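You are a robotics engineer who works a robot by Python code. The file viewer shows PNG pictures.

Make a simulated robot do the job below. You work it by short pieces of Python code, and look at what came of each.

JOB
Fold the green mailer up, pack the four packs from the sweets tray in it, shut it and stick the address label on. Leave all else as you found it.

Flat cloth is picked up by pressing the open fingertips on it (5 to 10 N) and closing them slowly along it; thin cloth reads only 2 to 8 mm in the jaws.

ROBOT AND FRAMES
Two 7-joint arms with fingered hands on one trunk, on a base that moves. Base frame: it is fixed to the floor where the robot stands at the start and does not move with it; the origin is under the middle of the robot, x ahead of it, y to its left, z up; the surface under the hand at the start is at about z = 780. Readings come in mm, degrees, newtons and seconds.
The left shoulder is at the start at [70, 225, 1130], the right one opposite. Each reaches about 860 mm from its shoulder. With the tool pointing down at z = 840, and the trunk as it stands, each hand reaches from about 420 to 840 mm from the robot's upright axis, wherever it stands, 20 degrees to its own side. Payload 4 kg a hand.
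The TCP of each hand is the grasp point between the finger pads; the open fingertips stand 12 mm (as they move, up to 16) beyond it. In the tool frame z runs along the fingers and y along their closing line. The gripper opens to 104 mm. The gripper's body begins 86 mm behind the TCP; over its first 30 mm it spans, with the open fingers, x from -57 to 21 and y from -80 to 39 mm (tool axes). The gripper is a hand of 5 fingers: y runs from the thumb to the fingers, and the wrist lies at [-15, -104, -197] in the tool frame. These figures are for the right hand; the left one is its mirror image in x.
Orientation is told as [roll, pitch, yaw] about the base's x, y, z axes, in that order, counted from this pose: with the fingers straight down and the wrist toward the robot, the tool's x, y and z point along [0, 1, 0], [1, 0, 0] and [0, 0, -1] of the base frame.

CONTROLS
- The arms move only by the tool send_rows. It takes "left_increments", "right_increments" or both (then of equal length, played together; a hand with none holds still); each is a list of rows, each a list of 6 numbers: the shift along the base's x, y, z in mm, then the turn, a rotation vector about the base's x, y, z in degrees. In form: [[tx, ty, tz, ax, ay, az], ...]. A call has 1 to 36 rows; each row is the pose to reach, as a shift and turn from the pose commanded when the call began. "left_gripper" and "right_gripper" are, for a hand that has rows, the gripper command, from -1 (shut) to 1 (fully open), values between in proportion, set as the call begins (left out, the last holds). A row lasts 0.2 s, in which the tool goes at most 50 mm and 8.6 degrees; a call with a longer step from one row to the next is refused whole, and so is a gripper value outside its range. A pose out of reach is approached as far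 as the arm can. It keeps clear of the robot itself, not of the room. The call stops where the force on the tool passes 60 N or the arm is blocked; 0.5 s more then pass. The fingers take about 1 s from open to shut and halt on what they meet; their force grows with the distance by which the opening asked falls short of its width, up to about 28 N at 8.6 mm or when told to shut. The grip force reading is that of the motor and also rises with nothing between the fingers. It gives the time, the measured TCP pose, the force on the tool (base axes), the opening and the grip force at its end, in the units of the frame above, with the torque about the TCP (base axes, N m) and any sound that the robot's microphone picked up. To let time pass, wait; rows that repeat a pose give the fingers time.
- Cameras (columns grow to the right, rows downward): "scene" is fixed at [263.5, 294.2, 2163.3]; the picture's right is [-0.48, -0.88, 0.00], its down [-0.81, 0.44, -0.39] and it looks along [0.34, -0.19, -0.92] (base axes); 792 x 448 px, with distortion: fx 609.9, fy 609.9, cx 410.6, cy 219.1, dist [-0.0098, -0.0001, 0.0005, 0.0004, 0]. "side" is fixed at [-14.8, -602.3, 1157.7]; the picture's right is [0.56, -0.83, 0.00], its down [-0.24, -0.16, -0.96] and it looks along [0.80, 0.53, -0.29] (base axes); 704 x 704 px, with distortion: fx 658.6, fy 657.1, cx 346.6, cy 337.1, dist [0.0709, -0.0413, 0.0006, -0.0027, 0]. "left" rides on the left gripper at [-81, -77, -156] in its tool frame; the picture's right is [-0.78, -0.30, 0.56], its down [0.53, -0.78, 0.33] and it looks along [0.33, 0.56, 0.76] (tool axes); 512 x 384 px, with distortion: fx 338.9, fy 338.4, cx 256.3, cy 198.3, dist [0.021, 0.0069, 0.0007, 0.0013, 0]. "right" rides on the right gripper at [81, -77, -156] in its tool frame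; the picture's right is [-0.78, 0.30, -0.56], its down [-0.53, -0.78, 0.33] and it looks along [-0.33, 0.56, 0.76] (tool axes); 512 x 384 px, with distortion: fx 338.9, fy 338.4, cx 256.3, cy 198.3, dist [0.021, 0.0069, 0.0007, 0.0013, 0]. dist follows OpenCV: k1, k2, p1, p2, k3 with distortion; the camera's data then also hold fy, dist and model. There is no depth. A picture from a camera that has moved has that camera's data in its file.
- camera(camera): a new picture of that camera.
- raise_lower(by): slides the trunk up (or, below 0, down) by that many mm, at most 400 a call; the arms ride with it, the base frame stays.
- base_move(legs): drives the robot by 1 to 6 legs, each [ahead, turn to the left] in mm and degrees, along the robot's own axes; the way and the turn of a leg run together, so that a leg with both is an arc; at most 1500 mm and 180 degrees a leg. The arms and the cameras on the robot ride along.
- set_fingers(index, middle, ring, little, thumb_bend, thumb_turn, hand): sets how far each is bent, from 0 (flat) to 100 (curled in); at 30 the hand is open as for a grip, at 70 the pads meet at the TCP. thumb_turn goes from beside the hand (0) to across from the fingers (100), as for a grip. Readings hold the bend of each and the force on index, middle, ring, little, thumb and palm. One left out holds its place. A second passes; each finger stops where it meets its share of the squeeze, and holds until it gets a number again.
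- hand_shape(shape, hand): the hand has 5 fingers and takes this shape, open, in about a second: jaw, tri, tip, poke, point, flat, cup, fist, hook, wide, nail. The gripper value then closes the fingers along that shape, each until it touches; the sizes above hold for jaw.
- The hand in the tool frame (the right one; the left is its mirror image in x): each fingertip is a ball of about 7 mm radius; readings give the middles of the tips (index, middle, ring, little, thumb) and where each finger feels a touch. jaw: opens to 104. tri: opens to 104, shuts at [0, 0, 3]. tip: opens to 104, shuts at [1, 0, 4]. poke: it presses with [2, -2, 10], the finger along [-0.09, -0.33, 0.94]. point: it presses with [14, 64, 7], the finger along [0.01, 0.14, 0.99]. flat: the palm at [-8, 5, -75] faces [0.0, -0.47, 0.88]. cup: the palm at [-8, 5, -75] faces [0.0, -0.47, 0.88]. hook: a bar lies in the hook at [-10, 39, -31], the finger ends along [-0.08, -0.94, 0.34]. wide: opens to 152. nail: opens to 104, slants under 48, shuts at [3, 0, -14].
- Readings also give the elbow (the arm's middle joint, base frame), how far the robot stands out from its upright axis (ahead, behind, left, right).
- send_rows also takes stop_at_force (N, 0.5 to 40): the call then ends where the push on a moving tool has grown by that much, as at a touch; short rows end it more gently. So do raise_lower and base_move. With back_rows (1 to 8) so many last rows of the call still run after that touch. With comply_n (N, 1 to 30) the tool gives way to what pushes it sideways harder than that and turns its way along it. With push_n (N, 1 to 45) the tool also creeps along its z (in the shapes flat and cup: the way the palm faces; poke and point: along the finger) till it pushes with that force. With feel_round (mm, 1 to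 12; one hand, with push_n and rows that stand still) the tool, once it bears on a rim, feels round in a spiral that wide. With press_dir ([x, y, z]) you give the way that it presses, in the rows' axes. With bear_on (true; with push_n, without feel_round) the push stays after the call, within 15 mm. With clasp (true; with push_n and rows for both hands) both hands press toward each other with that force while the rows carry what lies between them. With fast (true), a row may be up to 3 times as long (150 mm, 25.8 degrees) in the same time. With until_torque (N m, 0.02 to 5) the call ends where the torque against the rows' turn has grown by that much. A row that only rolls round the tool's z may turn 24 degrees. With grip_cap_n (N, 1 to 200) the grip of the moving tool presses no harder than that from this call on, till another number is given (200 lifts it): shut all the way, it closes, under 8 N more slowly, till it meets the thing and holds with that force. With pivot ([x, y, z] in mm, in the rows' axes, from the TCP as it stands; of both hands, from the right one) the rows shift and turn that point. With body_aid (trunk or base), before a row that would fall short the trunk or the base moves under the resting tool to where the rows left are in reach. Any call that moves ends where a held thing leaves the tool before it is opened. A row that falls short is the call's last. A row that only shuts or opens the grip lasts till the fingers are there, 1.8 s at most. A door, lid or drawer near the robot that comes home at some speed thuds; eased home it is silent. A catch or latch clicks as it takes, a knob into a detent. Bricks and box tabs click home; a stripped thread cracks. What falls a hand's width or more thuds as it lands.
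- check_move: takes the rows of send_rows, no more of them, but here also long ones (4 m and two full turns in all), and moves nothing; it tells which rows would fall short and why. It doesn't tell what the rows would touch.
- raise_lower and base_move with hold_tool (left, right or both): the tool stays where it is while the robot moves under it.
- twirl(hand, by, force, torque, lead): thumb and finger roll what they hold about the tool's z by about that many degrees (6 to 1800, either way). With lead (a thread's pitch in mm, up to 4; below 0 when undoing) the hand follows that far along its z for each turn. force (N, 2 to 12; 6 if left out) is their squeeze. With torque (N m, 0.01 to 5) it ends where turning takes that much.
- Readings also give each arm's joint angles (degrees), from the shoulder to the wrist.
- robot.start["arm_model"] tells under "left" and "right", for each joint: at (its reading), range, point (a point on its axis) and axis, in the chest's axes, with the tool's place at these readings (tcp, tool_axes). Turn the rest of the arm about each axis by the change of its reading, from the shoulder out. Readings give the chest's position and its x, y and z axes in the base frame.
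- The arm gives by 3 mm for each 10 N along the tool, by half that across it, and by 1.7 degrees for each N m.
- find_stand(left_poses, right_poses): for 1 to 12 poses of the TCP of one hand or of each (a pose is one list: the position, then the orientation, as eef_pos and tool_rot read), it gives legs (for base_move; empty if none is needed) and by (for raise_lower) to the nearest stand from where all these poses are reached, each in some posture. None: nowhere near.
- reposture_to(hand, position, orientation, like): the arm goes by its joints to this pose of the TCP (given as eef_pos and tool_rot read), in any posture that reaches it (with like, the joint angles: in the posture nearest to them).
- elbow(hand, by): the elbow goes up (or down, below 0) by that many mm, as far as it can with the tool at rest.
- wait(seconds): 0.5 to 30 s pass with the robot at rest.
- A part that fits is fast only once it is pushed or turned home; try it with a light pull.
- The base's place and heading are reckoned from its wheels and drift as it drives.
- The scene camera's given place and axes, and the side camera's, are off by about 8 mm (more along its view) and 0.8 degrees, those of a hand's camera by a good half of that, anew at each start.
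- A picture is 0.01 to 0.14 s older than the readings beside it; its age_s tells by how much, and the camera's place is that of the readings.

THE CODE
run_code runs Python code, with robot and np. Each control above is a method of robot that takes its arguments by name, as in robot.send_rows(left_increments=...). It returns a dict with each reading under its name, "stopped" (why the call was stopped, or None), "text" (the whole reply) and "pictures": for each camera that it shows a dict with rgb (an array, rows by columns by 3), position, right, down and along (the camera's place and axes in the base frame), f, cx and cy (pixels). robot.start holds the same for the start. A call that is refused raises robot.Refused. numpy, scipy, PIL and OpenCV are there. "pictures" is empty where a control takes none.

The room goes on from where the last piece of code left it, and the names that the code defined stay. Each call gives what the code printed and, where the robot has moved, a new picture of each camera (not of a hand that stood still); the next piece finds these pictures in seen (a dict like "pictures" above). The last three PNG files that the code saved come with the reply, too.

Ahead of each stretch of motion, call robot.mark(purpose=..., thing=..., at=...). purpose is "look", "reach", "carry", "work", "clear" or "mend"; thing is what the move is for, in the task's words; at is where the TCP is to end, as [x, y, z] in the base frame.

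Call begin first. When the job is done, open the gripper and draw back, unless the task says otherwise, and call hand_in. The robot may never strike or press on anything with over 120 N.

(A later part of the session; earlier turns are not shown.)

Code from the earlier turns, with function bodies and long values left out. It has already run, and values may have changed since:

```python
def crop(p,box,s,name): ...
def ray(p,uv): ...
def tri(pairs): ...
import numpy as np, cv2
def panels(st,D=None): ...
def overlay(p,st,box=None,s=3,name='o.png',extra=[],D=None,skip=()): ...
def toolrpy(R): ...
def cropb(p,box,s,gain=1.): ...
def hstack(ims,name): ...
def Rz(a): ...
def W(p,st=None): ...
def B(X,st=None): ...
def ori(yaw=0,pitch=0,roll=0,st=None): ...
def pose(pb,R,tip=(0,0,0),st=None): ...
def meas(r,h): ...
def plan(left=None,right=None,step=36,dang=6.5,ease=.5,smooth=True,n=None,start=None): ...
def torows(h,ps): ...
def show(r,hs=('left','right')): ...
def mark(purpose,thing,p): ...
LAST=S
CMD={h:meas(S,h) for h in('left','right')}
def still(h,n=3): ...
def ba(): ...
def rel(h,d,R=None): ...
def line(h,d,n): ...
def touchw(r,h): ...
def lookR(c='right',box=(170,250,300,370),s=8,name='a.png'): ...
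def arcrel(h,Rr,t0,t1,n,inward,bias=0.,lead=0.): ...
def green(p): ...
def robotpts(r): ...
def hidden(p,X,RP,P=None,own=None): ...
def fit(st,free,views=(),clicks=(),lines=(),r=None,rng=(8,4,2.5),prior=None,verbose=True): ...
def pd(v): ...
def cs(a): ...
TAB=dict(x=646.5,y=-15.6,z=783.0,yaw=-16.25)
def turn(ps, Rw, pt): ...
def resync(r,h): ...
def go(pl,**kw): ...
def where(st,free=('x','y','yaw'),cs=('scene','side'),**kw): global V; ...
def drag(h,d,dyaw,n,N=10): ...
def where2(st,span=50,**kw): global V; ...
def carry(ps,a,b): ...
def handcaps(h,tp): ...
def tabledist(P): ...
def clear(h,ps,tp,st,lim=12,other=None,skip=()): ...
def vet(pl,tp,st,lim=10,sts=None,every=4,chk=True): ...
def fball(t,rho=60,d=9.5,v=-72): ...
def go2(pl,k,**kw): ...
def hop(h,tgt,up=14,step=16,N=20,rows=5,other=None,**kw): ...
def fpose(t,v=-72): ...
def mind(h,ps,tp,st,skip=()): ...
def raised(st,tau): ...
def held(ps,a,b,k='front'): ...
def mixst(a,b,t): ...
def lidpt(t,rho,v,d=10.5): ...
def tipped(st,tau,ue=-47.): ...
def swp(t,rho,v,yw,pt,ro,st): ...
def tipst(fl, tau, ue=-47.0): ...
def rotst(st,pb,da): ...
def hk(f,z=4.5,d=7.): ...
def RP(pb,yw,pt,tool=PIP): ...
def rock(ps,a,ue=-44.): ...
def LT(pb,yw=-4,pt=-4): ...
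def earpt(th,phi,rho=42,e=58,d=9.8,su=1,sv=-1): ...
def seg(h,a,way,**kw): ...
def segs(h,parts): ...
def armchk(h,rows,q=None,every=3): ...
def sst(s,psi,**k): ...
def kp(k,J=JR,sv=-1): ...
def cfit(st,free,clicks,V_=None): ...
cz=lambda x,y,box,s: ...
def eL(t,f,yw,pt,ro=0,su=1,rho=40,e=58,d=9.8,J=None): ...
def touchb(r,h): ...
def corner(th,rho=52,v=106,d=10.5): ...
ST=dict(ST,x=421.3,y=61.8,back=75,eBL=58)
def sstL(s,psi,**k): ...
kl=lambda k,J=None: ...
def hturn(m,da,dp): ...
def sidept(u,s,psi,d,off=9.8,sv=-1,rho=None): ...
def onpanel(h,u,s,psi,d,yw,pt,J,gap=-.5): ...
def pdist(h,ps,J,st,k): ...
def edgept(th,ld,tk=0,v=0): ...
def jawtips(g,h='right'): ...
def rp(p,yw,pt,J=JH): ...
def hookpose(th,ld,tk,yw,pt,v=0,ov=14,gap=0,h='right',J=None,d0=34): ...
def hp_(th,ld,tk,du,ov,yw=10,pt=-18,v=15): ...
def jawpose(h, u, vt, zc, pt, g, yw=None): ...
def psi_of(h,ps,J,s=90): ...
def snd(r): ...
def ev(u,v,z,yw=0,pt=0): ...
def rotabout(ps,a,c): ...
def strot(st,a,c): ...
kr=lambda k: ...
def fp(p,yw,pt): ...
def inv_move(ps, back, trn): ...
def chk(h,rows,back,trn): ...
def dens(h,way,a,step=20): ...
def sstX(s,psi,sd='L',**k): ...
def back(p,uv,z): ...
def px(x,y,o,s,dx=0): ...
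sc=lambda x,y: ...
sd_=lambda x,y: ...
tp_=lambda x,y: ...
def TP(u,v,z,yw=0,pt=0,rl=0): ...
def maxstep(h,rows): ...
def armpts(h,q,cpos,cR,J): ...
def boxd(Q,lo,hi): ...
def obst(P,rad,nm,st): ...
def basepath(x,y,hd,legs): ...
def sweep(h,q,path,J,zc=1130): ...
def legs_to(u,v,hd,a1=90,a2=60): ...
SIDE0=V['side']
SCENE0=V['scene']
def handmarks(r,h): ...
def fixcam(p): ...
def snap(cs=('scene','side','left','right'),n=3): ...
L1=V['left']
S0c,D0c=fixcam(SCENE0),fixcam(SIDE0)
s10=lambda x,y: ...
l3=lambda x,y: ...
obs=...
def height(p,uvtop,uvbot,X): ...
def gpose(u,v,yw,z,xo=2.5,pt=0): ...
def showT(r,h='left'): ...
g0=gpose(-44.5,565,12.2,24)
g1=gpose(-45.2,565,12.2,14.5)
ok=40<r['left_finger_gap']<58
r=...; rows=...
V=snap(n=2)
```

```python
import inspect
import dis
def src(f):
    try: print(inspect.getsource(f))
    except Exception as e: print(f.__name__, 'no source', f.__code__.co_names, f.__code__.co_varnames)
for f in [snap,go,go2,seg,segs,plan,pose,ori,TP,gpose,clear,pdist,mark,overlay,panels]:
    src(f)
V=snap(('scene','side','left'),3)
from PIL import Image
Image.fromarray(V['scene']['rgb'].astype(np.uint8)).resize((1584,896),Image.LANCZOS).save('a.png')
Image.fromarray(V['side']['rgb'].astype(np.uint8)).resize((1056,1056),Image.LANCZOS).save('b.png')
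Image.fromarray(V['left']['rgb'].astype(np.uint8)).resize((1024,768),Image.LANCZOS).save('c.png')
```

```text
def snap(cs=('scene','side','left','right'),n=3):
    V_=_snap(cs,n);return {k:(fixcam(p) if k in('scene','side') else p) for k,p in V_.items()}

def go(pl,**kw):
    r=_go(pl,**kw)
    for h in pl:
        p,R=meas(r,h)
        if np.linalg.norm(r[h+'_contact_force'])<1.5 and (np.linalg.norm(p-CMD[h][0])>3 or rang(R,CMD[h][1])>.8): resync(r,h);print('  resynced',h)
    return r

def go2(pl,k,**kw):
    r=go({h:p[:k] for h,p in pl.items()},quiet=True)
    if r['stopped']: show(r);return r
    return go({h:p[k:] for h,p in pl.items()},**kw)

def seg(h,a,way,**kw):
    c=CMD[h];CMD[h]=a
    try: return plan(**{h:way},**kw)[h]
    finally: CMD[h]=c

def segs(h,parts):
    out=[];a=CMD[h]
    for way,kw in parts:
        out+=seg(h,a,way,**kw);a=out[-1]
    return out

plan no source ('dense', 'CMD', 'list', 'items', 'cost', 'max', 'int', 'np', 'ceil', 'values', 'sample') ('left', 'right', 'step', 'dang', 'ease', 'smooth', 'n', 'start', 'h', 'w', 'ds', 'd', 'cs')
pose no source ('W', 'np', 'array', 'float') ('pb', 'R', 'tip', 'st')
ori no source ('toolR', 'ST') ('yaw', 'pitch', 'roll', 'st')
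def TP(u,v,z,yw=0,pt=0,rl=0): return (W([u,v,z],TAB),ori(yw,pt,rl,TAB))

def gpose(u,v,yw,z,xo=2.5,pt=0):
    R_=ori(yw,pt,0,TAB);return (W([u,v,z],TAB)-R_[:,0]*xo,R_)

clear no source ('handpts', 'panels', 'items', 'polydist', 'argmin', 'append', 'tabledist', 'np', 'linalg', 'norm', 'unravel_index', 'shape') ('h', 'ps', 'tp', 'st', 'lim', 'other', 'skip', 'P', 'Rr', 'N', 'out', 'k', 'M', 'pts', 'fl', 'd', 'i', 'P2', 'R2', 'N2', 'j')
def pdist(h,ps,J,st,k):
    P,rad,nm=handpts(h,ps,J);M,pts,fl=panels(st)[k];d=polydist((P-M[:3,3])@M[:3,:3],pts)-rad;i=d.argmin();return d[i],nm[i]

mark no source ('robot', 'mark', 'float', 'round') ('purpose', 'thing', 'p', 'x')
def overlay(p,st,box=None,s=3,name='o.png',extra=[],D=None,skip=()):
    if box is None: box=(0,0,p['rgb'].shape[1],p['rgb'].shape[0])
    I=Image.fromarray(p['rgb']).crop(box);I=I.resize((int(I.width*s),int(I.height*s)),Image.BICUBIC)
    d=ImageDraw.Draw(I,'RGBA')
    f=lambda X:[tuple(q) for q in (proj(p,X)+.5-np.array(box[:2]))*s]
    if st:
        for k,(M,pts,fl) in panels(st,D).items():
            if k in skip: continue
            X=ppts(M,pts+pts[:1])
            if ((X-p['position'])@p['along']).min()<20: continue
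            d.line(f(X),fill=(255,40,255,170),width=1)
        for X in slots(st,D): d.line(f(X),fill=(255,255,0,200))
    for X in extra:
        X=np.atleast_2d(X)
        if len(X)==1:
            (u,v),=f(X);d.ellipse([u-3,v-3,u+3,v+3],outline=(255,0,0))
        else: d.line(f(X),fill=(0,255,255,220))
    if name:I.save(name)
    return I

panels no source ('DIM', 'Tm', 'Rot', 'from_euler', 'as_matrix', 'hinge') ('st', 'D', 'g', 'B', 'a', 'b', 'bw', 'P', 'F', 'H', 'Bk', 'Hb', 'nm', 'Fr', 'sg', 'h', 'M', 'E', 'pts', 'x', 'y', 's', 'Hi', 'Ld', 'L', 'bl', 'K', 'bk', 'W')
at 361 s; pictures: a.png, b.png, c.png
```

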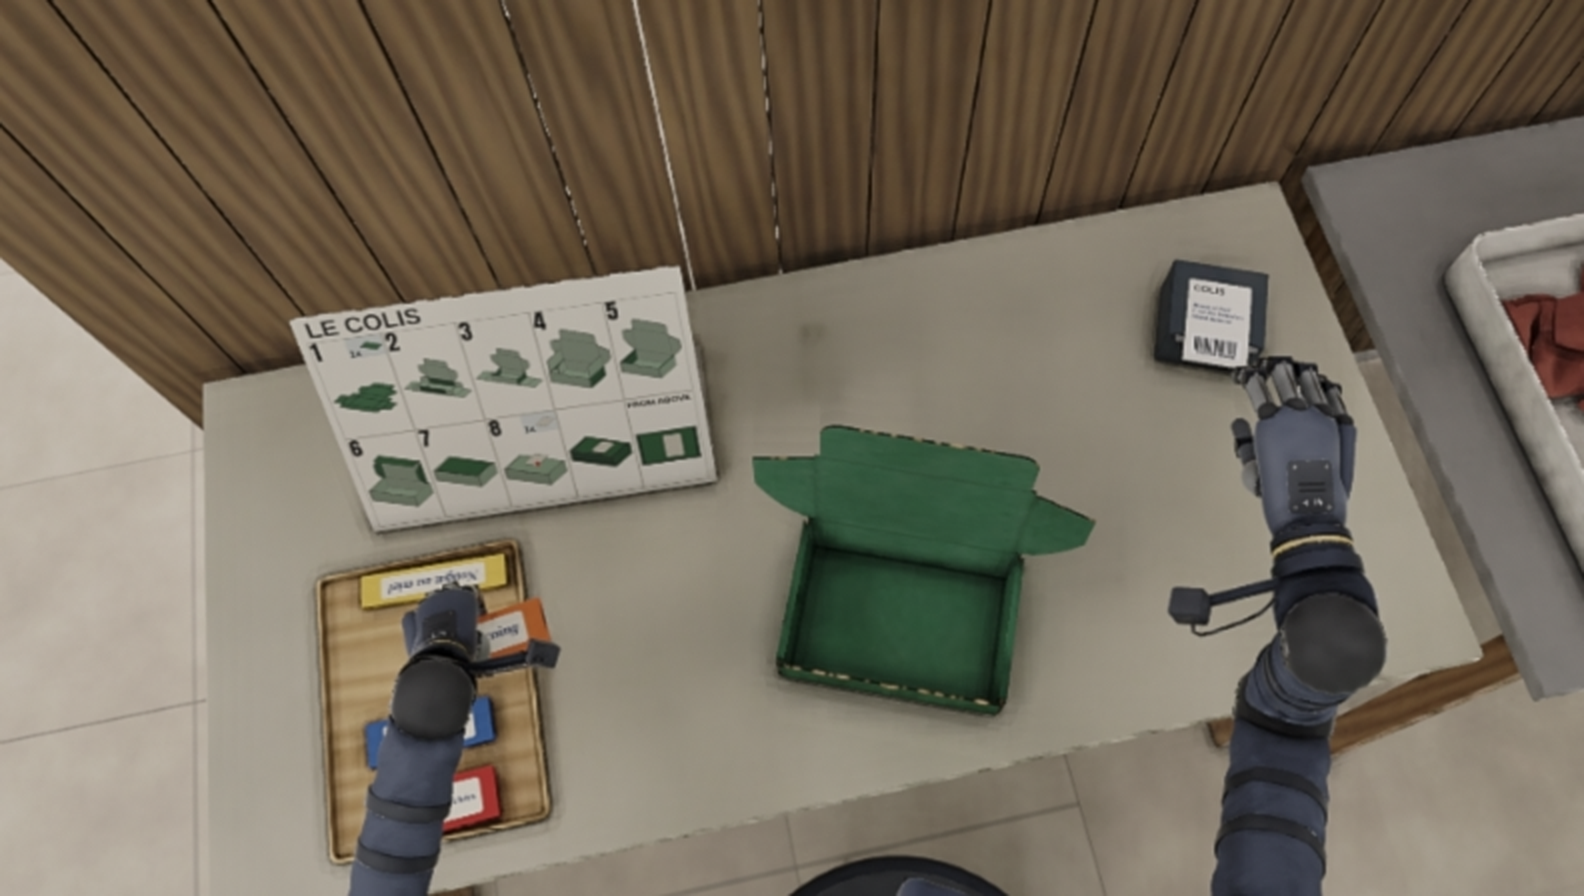

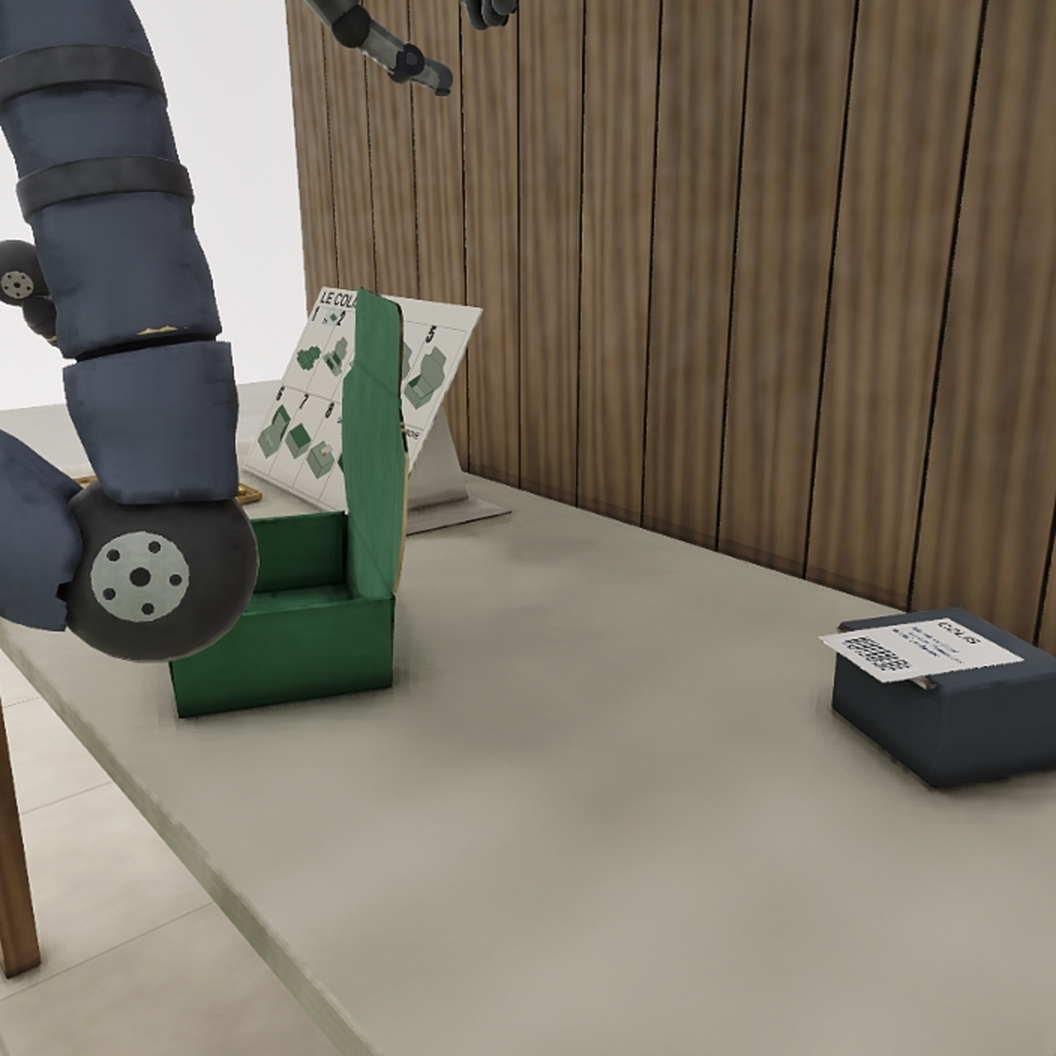

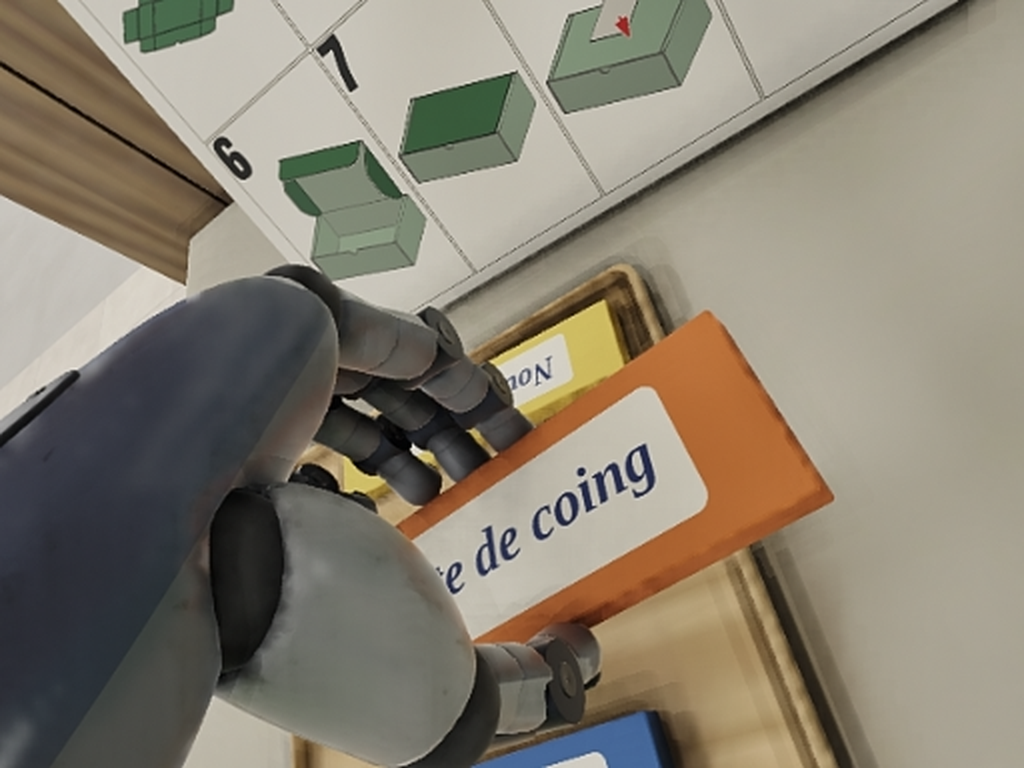

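```python
print(B(CMD['left'][0],ST), toolrpy(CMD['left'][1]))
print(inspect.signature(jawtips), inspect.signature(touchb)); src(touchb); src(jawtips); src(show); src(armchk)
def BP(u,v,z,yw=0,pt=0,rl=0,xo=0):
    R_=ori(yw,pt,rl,ST);return (W([u,v,z],ST)-R_[:,0]*xo,R_)
way=[BP(-85,330,128,16),BP(-25,130,128,3),BP(-4,10,112,0),BP(-2,0,70,0),BP(-2,0,24,0)]
rowsL=seg('left',CMD['left'],way,step=36,dang=6)
print(len(rowsL),maxstep('left',rowsL))
Jg=jawtips(0,'left')
for ps in rowsL:
    print(np.round(B(ps[0],ST)),clear('left',ps,Jg,ST,lim=14))
print(robot.check_move(left_increments=torows('left',rowsL))['text'][:600])
```

```text
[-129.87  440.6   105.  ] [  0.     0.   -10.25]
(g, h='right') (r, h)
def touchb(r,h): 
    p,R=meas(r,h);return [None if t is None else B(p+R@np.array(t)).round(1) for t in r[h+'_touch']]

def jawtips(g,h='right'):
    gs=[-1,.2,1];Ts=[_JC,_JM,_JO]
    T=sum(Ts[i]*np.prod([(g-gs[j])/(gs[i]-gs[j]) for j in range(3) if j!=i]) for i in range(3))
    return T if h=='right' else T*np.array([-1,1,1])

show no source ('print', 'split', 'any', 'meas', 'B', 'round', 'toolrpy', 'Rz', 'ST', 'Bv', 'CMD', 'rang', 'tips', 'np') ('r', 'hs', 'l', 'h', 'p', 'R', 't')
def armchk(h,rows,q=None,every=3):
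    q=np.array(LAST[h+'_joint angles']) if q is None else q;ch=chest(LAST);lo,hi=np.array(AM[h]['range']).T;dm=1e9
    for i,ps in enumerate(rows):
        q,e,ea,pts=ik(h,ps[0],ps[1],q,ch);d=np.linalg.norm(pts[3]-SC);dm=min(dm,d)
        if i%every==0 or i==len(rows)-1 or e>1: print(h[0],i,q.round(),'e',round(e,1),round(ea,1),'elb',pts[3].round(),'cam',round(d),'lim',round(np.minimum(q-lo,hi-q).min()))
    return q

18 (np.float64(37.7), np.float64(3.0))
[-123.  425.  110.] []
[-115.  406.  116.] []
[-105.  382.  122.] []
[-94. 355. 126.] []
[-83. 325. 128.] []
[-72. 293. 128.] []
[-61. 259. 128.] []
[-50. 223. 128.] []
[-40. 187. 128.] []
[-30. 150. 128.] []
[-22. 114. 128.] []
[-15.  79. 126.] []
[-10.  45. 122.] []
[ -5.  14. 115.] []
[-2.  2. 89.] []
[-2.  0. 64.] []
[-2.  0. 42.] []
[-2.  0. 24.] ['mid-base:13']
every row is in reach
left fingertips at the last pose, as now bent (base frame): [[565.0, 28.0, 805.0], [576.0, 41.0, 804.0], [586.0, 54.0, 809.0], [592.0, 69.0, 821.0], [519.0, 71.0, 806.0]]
at 361 s; pictures: scene, side
```

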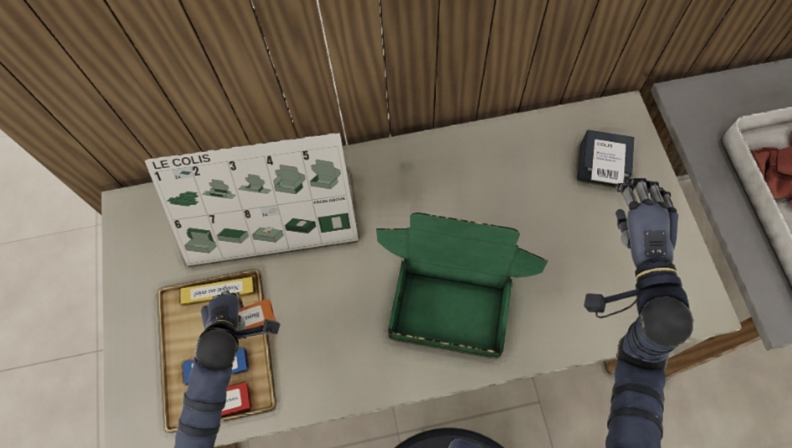

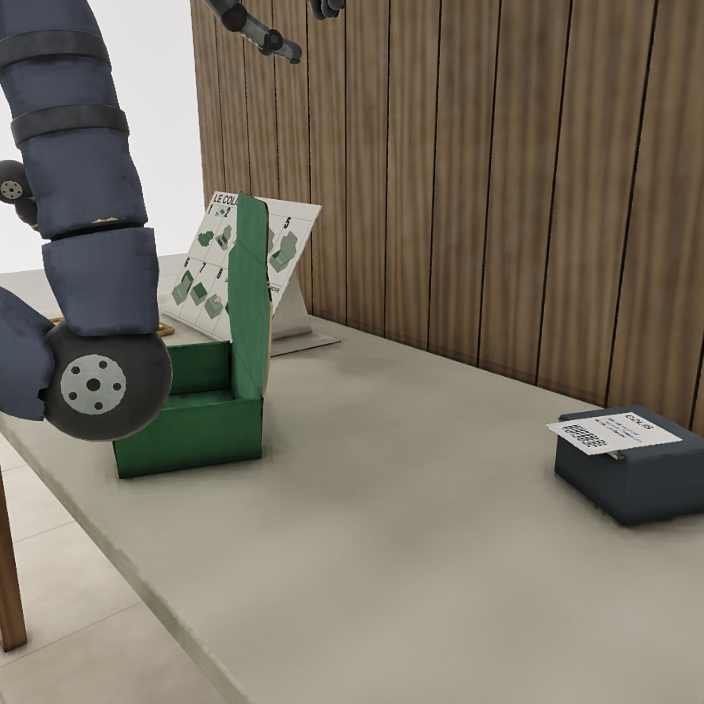

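```python
mark('carry','orange pack',BP(-2,0,13)[0])
r=go({'left':rowsL},quiet=True);show(r,('left',))
if not r['stopped']:
    rows=[BP(-2,0,z) for z in (19,15,12,9)]
    r=go({'left':rows},stop_at_force=2.5,quiet=True);show(r,('left',))
```

```text
t 364.7 stopped: None ['left_touch: [[-5.9, 27.9, 3.2], [11.2, 27.8, 3.8], [27.1, 27.6, 1.9], -, [-1.0, -24.2, 2.7]]']
  left tcp [-3.6 -0.1 26.4] rpy [0.1 0.1 0.2] err [-1.6 -0.1  2.4] 0.2 F [-0.4 -0.6 -1.4] ff [5.2, 4.9, 0.6, 0.0, 10.6, 0.0] gap 47.2
    ix [28.5 -5.8 22.3] mid [28.4 11.2 22.4] th [-34.   -2.1  23.8] q [ 39.  24. -58. 119.  17. -95.  56.] elb [523. 414. 896.]
t 366.5 stopped: stopped in row 4 (left hand): the force on the tool changed by as much as was asked; the commanded pose now lies on the row's line, as far along as the tool got ['left_touch: [[-6.6, 28.7, 4.2], [10.7, 27.2, 4.7], [27.2, 27.1, -0.3], -, [-0.9, -25.1, 3.0]]']
  left tcp [-2.4 -0.5 11.6] rpy [0.2 0.1 0.2] err [0. 0. 0.] 0.0 F [-0.3  0.4  0.7] ff [5.0, 5.3, 0.6, 0.0, 11.1, 0.0] gap 47.2
    ix [29.7 -6.2  7.5] mid [29.6 10.8  7.6] th [-32.8  -2.5   9. ] q [ 38.  24. -59. 118.  15. -92.  56.] elb [519. 419. 892.]
at 366 s; pictures: scene, left, side
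```

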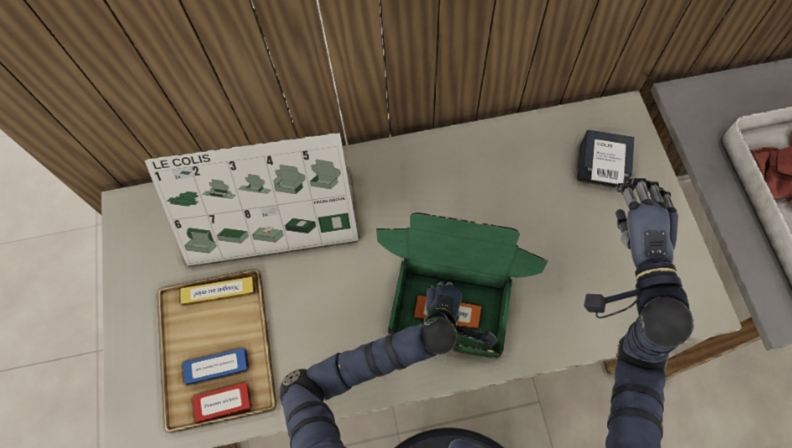

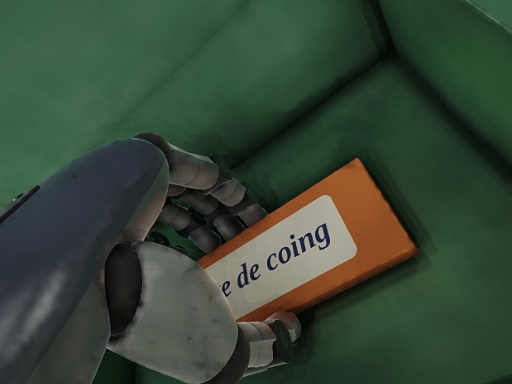

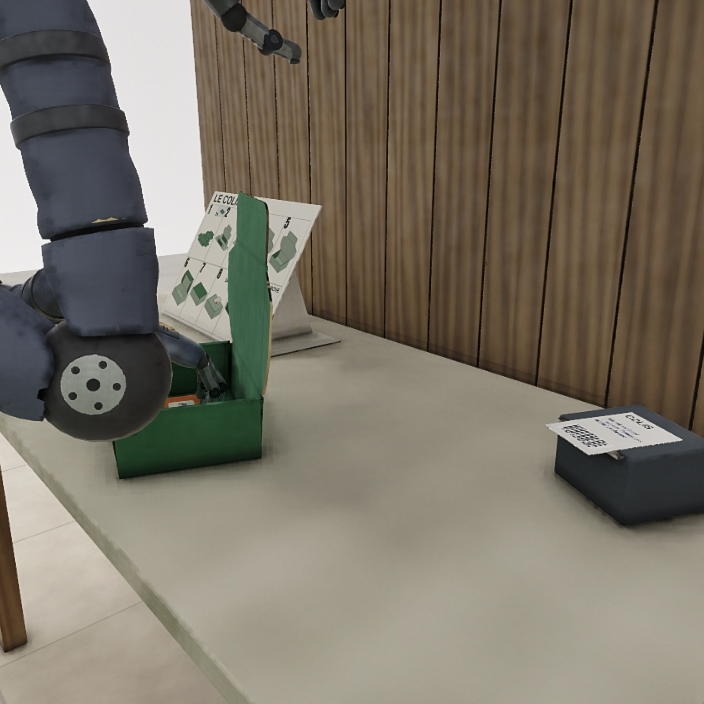

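```python
V=snap(('scene',),5);Sg=V['scene']
I=crop(Sg,(140,255,300,440),6,'a.png')
for g in (0.1,0.2,0.3,0.42): print(g,jawtips(g,'left').round(1).tolist())
import cv2
rgb=Sg['rgb'].astype(float)
big=cv2.resize(Sg['rgb'],None,fx=6,fy=6,interpolation=cv2.INTER_CUBIC).astype(float)
def packrect(p,col,z,roi,s=6):
    big=cv2.resize(p['rgb'],None,fx=s,fy=s,interpolation=cv2.INTER_CUBIC).astype(float)
    R_,G_,B_=big[...,0],big[...,1],big[...,2]
    m={'blue':(B_-R_>35),'red':((R_-G_>70)&(G_-B_<25)),'yellow':((G_-B_>70)&(R_-G_<35)),'orange':((R_-G_>60)&(G_-B_>25))}[col]
    mm=np.zeros_like(m);x0,y0,x1,y1=[int(v*s) for v in roi];mm[y0:y1,x0:x1]=m[y0:y1,x0:x1]
    n,lab,stt,_=cv2.connectedComponentsWithStats(mm.astype(np.uint8));k=1+stt[1:,4].argmax()
    c=max(cv2.findContours((lab==k).astype(np.uint8),cv2.RETR_EXTERNAL,cv2.CHAIN_APPROX_NONE)[0],key=len)[:,0,:]
    uv=(c+.5)/s-.5
    P=np.array([B(back(p,q,783+z),TAB) for q in uv[::3]])
    (cx,cy),(w,h),a=cv2.minAreaRect(P[:,:2].astype(np.float32))
    if w>h: w,h,a=h,w,a-90
    a=(a+90)%180-90
    return np.round([cx,cy,w,h,a],1)
for col in ('blue','red','yellow'): print(col,packrect(Sg,col,14,(150,260,290,435)),packrect(Sg,col,7,(150,260,290,435)))
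```

```text
0.1 [[-5.7, 34.9, 3.4], [11.1, 34.7, 4.3], [26.4, 35.5, 0.8], [43.6, 38.5, -11.7], [0.3, -36.7, 3.4]]
0.2 [[-5.7, 37.5, 3.4], [11.1, 37.3, 4.3], [26.5, 38.1, 0.8], [43.6, 40.8, -12.2], [0.3, -39.3, 3.3]]
0.3 [[-5.7, 40.1, 3.4], [11.1, 39.9, 4.3], [26.6, 40.8, 0.8], [43.6, 43.0, -12.8], [0.3, -41.9, 3.2]]
0.42 [[-5.7, 43.3, 3.3], [11.1, 43.1, 4.3], [26.8, 44.0, 0.7], [43.6, 45.6, -13.5], [0.3, -45.0, 3.1]]
blue [-128.   584.6   49.7  139.3    2.1] [-126.3  586.6   49.9  140.     2.1]
red [-209.   576.6   56.5  120.     2.9] [-207.7  578.5   56.8  120.6    2.9]
yellow [ 47.1 498.7  28.5  36.6  88.4] [ 49.6 500.3  28.7  36.8  88.4]
at 366 s; pictures: a.png
```

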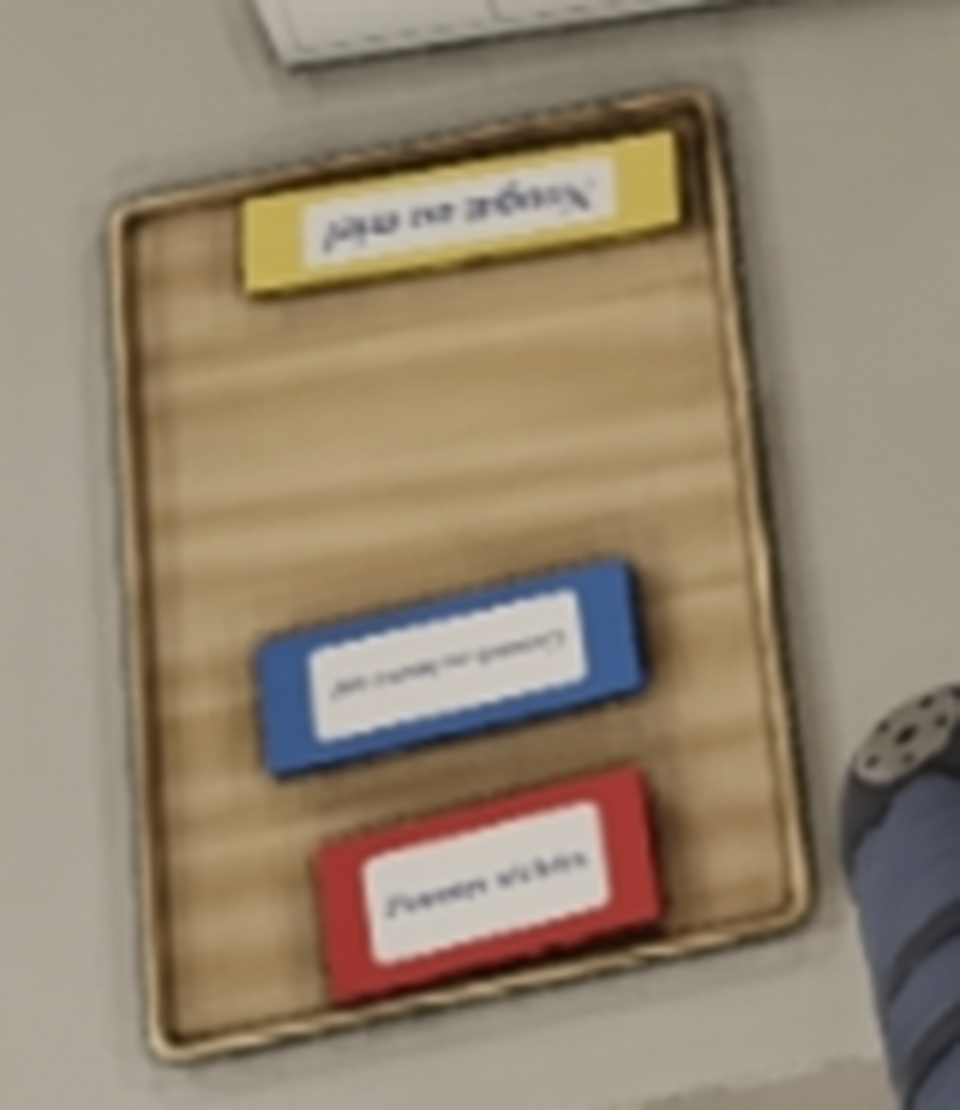

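```python
mark('clear','orange pack',BP(-2,0,30)[0])
r=go({'left':[BP(-2,0,12.5),BP(-2,0,13.5)]},left_gripper=0.2,quiet=True);show(r,('left',))
pb=gpose(-126.5,585,2.1,42)
way=[BP(-2,0,50),BP(-6,6,100),BP(-25,110,118,3),BP(-110,340,118,14),gpose(-126.5,560,0,92),pb]
rowsL=seg('left',CMD['left'],way,step=40,dang=6)
print(len(rowsL),maxstep('left',rowsL))
Jg=jawtips(.2,'left')
bad=[(np.round(B(ps[0],ST)),clear('left',ps,Jg,ST,lim=12)) for ps in rowsL[1:]]
bad=[b for b in bad if b[1]];print(bad)
ck=robot.check_move(left_increments=torows('left',rowsL))['text'];print(ck[:100])
if not bad and 'every row is in reach' in ck:
    mark('reach','blue pack',gpose(-126.5,585,2.1,13)[0])
    r=go({'left':rowsL},quiet=True);showT(r,'left')
```

```text
t 367.3 stopped: None []
  left tcp [-1.8 -0.9 13.2] rpy [0.1 0.1 0.2] err [ 0.2 -0.9 -0.3] 0.2 F [ 0.2  0.  -1. ] ff [0.0, 0.1, 0.0, 0.0, 0.1, 0.0] gap 55.6
    ix [35.6 -6.5  9. ] mid [35.  10.   9.1] th [-36.3  -2.2  10.3] q [ 38.  24. -59. 118.  16. -93.  56.] elb [518. 417. 894.]
19 (np.float64(44.1), np.float64(2.0))
[]
every row is in reach
left fingertips at the last pose, as now bent (base frame): [[715.0, 562.0, 82
Traceback (most recent call last):
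  File "code211", line 13, in <module>
    r=go({'left':rowsL},quiet=True);showT(r,'left')
                                    ~~~~~^^^^^^^^^^
  File "code204", line 4, in showT
    p,R_=meas(r,h);print(h,'TAB tcp',B(p,TAB).round(1),'F',np.round(r[h+'_contact_force'],1),'gap',r[h+'_finger_gap'],'ff',r[h+'_finger forces'],'tips',[B(p+R_@np.array(t),TAB).round(1).tolist() for t in np.array(r[h+'_fingertips'])[[0,1,4]]],'touch',r[h+'_touch'],r['stopped'],snd(r))
                                                                                                                                                                                                                                                           ~^^^^^^^^^^^^
KeyError: 'left_touch'
at 372 s; pictures: scene, left, side
```

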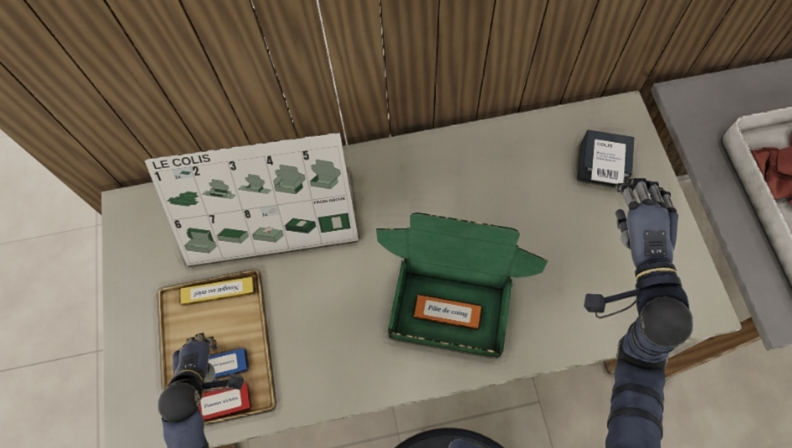

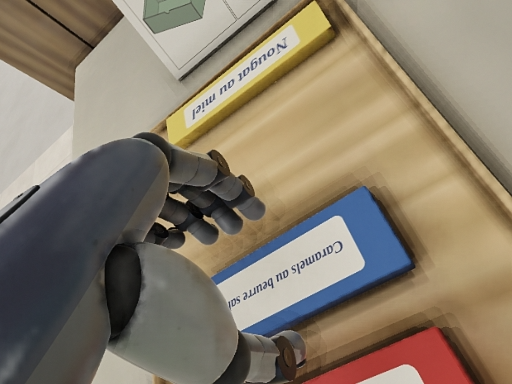

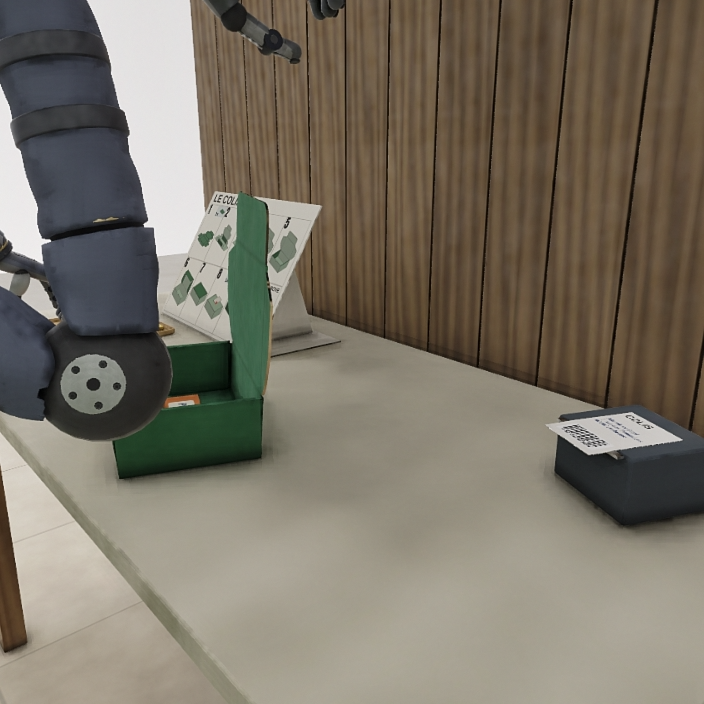

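```python
def showT(r,h='left'):
    p,R_=meas(r,h);print(h,'TAB tcp',B(p,TAB).round(1),'F',np.round(r[h+'_contact_force'],1),'gap',r[h+'_finger_gap'],'ff',r[h+'_finger forces'],'tips',[B(p+R_@np.array(t),TAB).round(1).tolist() for t in np.array(r[h+'_fingertips'])[[0,1,4]]],'touch',r.get(h+'_touch'),r['stopped'],snd(r))
showT(r)
V=snap(('left','scene'),3);Lb=V['left']
def rectT(u,v,w,l,yw,z):
    c,s=np.cos(np.radians(yw)),np.sin(np.radians(yw))
    return np.array([W([u+c*a*w/2-s*b*l/2,v+s*a*w/2+c*b*l/2,z],TAB) for a,b in((1,1),(1,-1),(-1,-1),(-1,1),(1,1))])
ex=[rectT(-127.5,585,50,140,2.1,14),rectT(-208.5,577,56.5,120,2.9,14),rectT(50.4,567.5,37,169,-2,14),rectT(-127.5,585,50,140,2.1,1),rectT(50.4,567.5,37,169,-2,1)]
overlay(Lb,None,(140,0,512,384),3,'a.png',ex)
```

```text
left TAB tcp [-127.3  581.3   42. ] F [ 0.2 -0.2  0.4] gap 62.6 ff [0.0, 0.0, 0.0, 0.0, 0.0, 0.1] tips [[-89.6, 576.7, 37.5], [-89.6, 593.7, 37.8], [-165.9, 580.1, 38.8]] touch None None []
at 372 s; pictures: a.png
```

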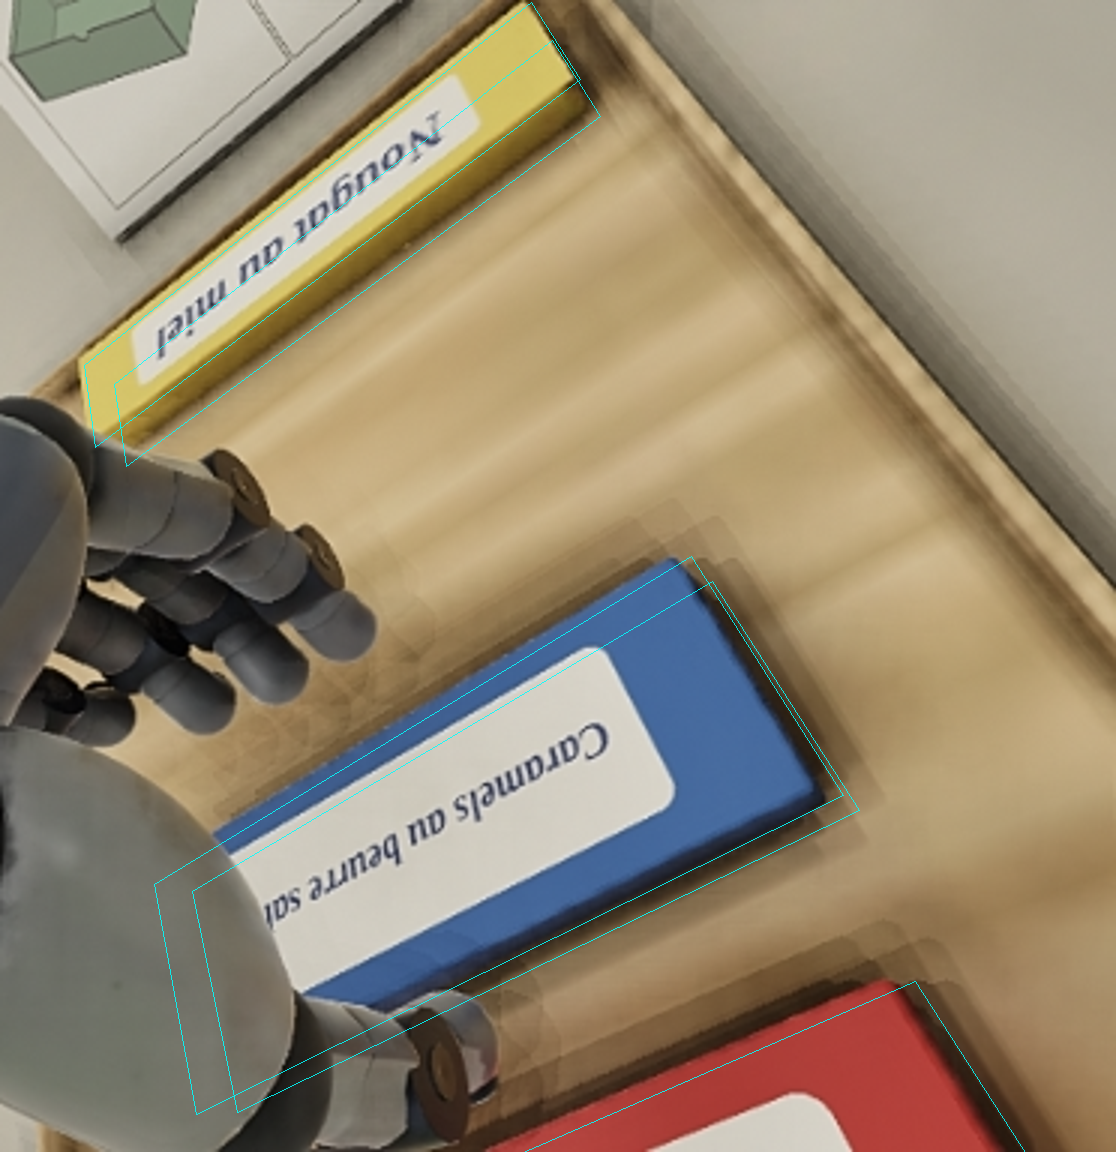

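```python
gb=lambda z:gpose(-125.3,587,2.1,z)
r=go({'left':[gb(33),gb(24),gb(19),gb(15),gb(12.5)]},stop_at_force=3,quiet=True);showT(r)
zb=B(meas(r,'left')[0],TAB)[2]
if zb<15.5:
    r=go({'left':[gb(13.3)]},left_gripper=-1,grip_cap_n=12,quiet=True);showT(r)
```

```text
left TAB tcp [-124.8  585.    12.2] F [0.3 0.1 2.2] gap 62.6 ff [0.0, 0.7, 0.0, 0.0, 1.6, 0.1] tips [[-87.0, 580.4, 7.7], [-87.0, 597.3, 8.1], [-163.3, 583.8, 9.0]] touch [None, [6.2, 37.8, 11.3], None, None, [-4.2, -44.0, 11.3]] None []
left TAB tcp [-125.   584.9   12.5] F [ 0.5 -0.1  1.8] gap 49.5 ff [0.3, 0.3, 0.1, 0.0, 1.7, 0.0] tips [[-94.9, 580.6, 8.3], [-94.6, 597.3, 8.9], [-159.0, 583.7, 9.8]] touch [[-5.8, 23.2, 3.3], None, None, None, [-3.0, -35.4, 10.1]] None []
at 375 s; pictures: scene, left, side
```

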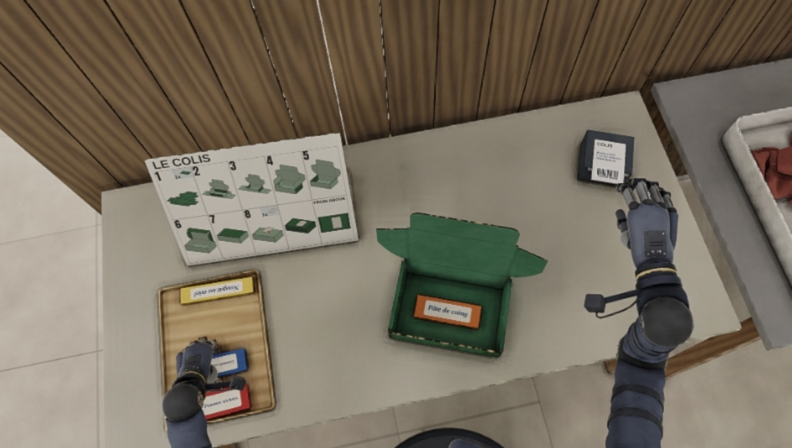

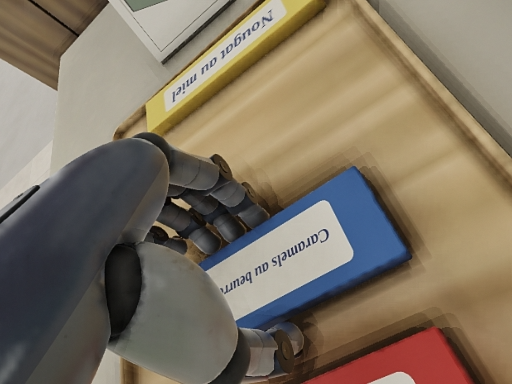

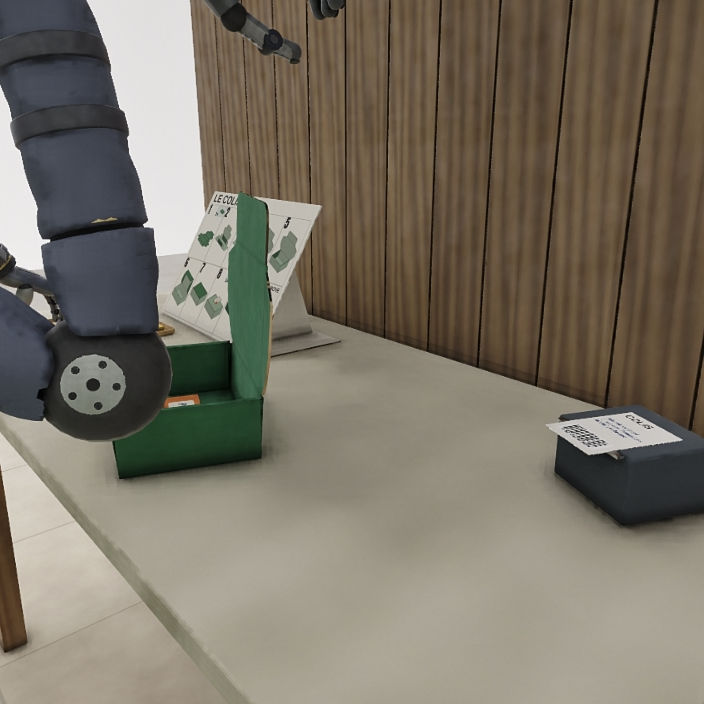

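```python
r=go({'left':[CMD['left']]*2},left_gripper=-1,grip_cap_n=12,quiet=True);showT(r)
if r['left_finger forces'][4]>7:
    mark('carry','blue pack',BP(-2,0,25)[0])
    r=go({'left':[gb(20),gb(32),gb(52)]},quiet=True);showT(r)
```

```text
left TAB tcp [-125.   584.9   12.5] F [0.  0.2 0.1] gap 43.7 ff [6.6, 3.2, 1.7, 0.0, 11.4, 0.1] tips [[-96.5, 580.1, 9.1], [-96.4, 597.0, 9.0], [-156.9, 583.0, 9.1]] touch [[-6.1, 23.9, 4.8], [11.1, 22.5, 3.8], [27.1, 22.7, 0.3], None, [-0.7, -26.6, 3.5]] None []
left TAB tcp [-125.4  585.7   51.8] F [-0.3  0.  -1. ] gap 43.2 ff [6.5, 3.5, 1.5, 0.0, 11.4, 0.0] tips [[-96.9, 581.3, 48.9], [-96.8, 597.8, 48.3], [-157.3, 583.8, 48.4]] touch [[-5.3, 23.1, 4.0], [10.6, 23.1, 3.8], [27.0, 21.7, 0.2], None, [-0.1, -27.0, 3.2]] None []
at 376 s; pictures: scene, left, side
```

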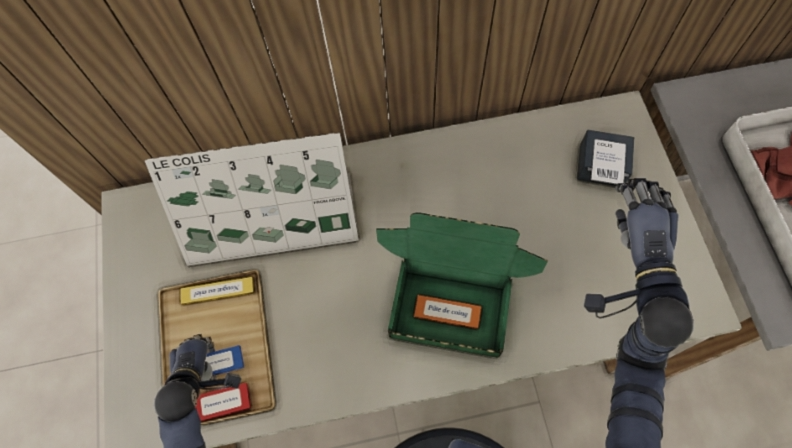

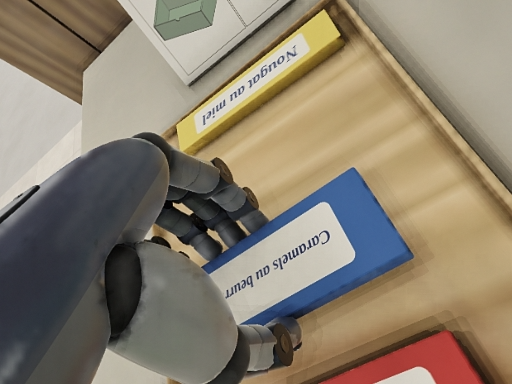

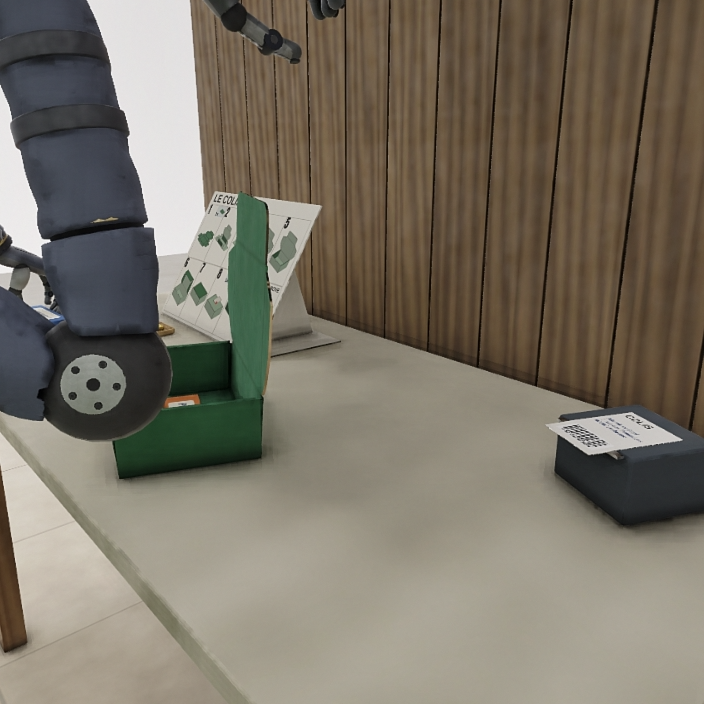

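```python
V=snap(('left',),3);Lb2=V['left']
way=[gpose(-126,565,0,95),BP(-110,340,126,14),BP(-25,120,128,3),BP(-2,10,114,0),BP(1,-1,72,0),BP(1,-1,37,0)]
rowsL=seg('left',CMD['left'],way,step=38,dang=6)
print(len(rowsL),maxstep('left',rowsL))
Jg=jawtips(0,'left')
bad=[(np.round(B(ps[0],ST)),clear('left',ps,Jg,ST,lim=12)) for ps in rowsL[1:]]
bad=[b for b in bad if b[1]];print(bad)
ck=robot.check_move(left_increments=torows('left',rowsL))['text'];print(ck[:30])
if not bad and 'every row is in reach' in ck:
    r=go({'left':rowsL},quiet=True);show(r,('left',))
    if not r['stopped']:
        r=go({'left':[BP(1,-1,z) for z in (32,28,24,20,17)]},stop_at_force=2.5,quiet=True);show(r,('left',))
```

```text
20 (np.float64(40.9), np.float64(1.9))
[]
every row is in reach
left fin
t 381.2 stopped: None ['left_touch: [[-5.9, 23.3, 3.6], [11.3, 23.4, 4.0], [28.1, 23.1, -0.6], -, [-0.5, -26.7, 2.8]]']
  left tcp [ 1.6 -2.4 36.7] rpy [ 0.1 -0.3  0.1] err [ 0.6 -1.4 -0.3] 0.3 F [-0.2  0.6 -0.7] ff [6.6, 3.2, 1.2, 0.1, 11.2, 0.1] gap 41.9
    ix [29.6 -9.3 32.6] mid [30.6  8.6 33.3] th [-30.5  -2.3  33. ] q [ 37.  22. -54. 119.  15. -97.  53.] elb [512. 406. 890.]
t 382.6 stopped: stopped in row 5 (left hand): the force on the tool changed by as much as was asked; the commanded pose now lies on the row's line, as far along as the tool got ['left_touch: [[-6.5, 23.4, 4.1], [11.4, 22.7, 3.4], [27.8, 22.9, -0.7], -, [0.4, -26.8, 3.3]]']
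  left tcp [ 0.4 -1.2 24.2] rpy [ 0.1 -0.4  0.2] err [0. 0. 0.] 0.0 F [-0.6  0.8  1.1] ff [7.0, 3.6, 1.3, 0.0, 11.6, 0.1] gap 42.5
    ix [28.5 -8.  20.2] mid [29.4  9.9 20.8] th [-31.6  -1.1  20.5] q [ 36.  22. -55. 118.  14. -95.  53.] elb [506. 413. 883.]
at 383 s; pictures: scene, left, side
```

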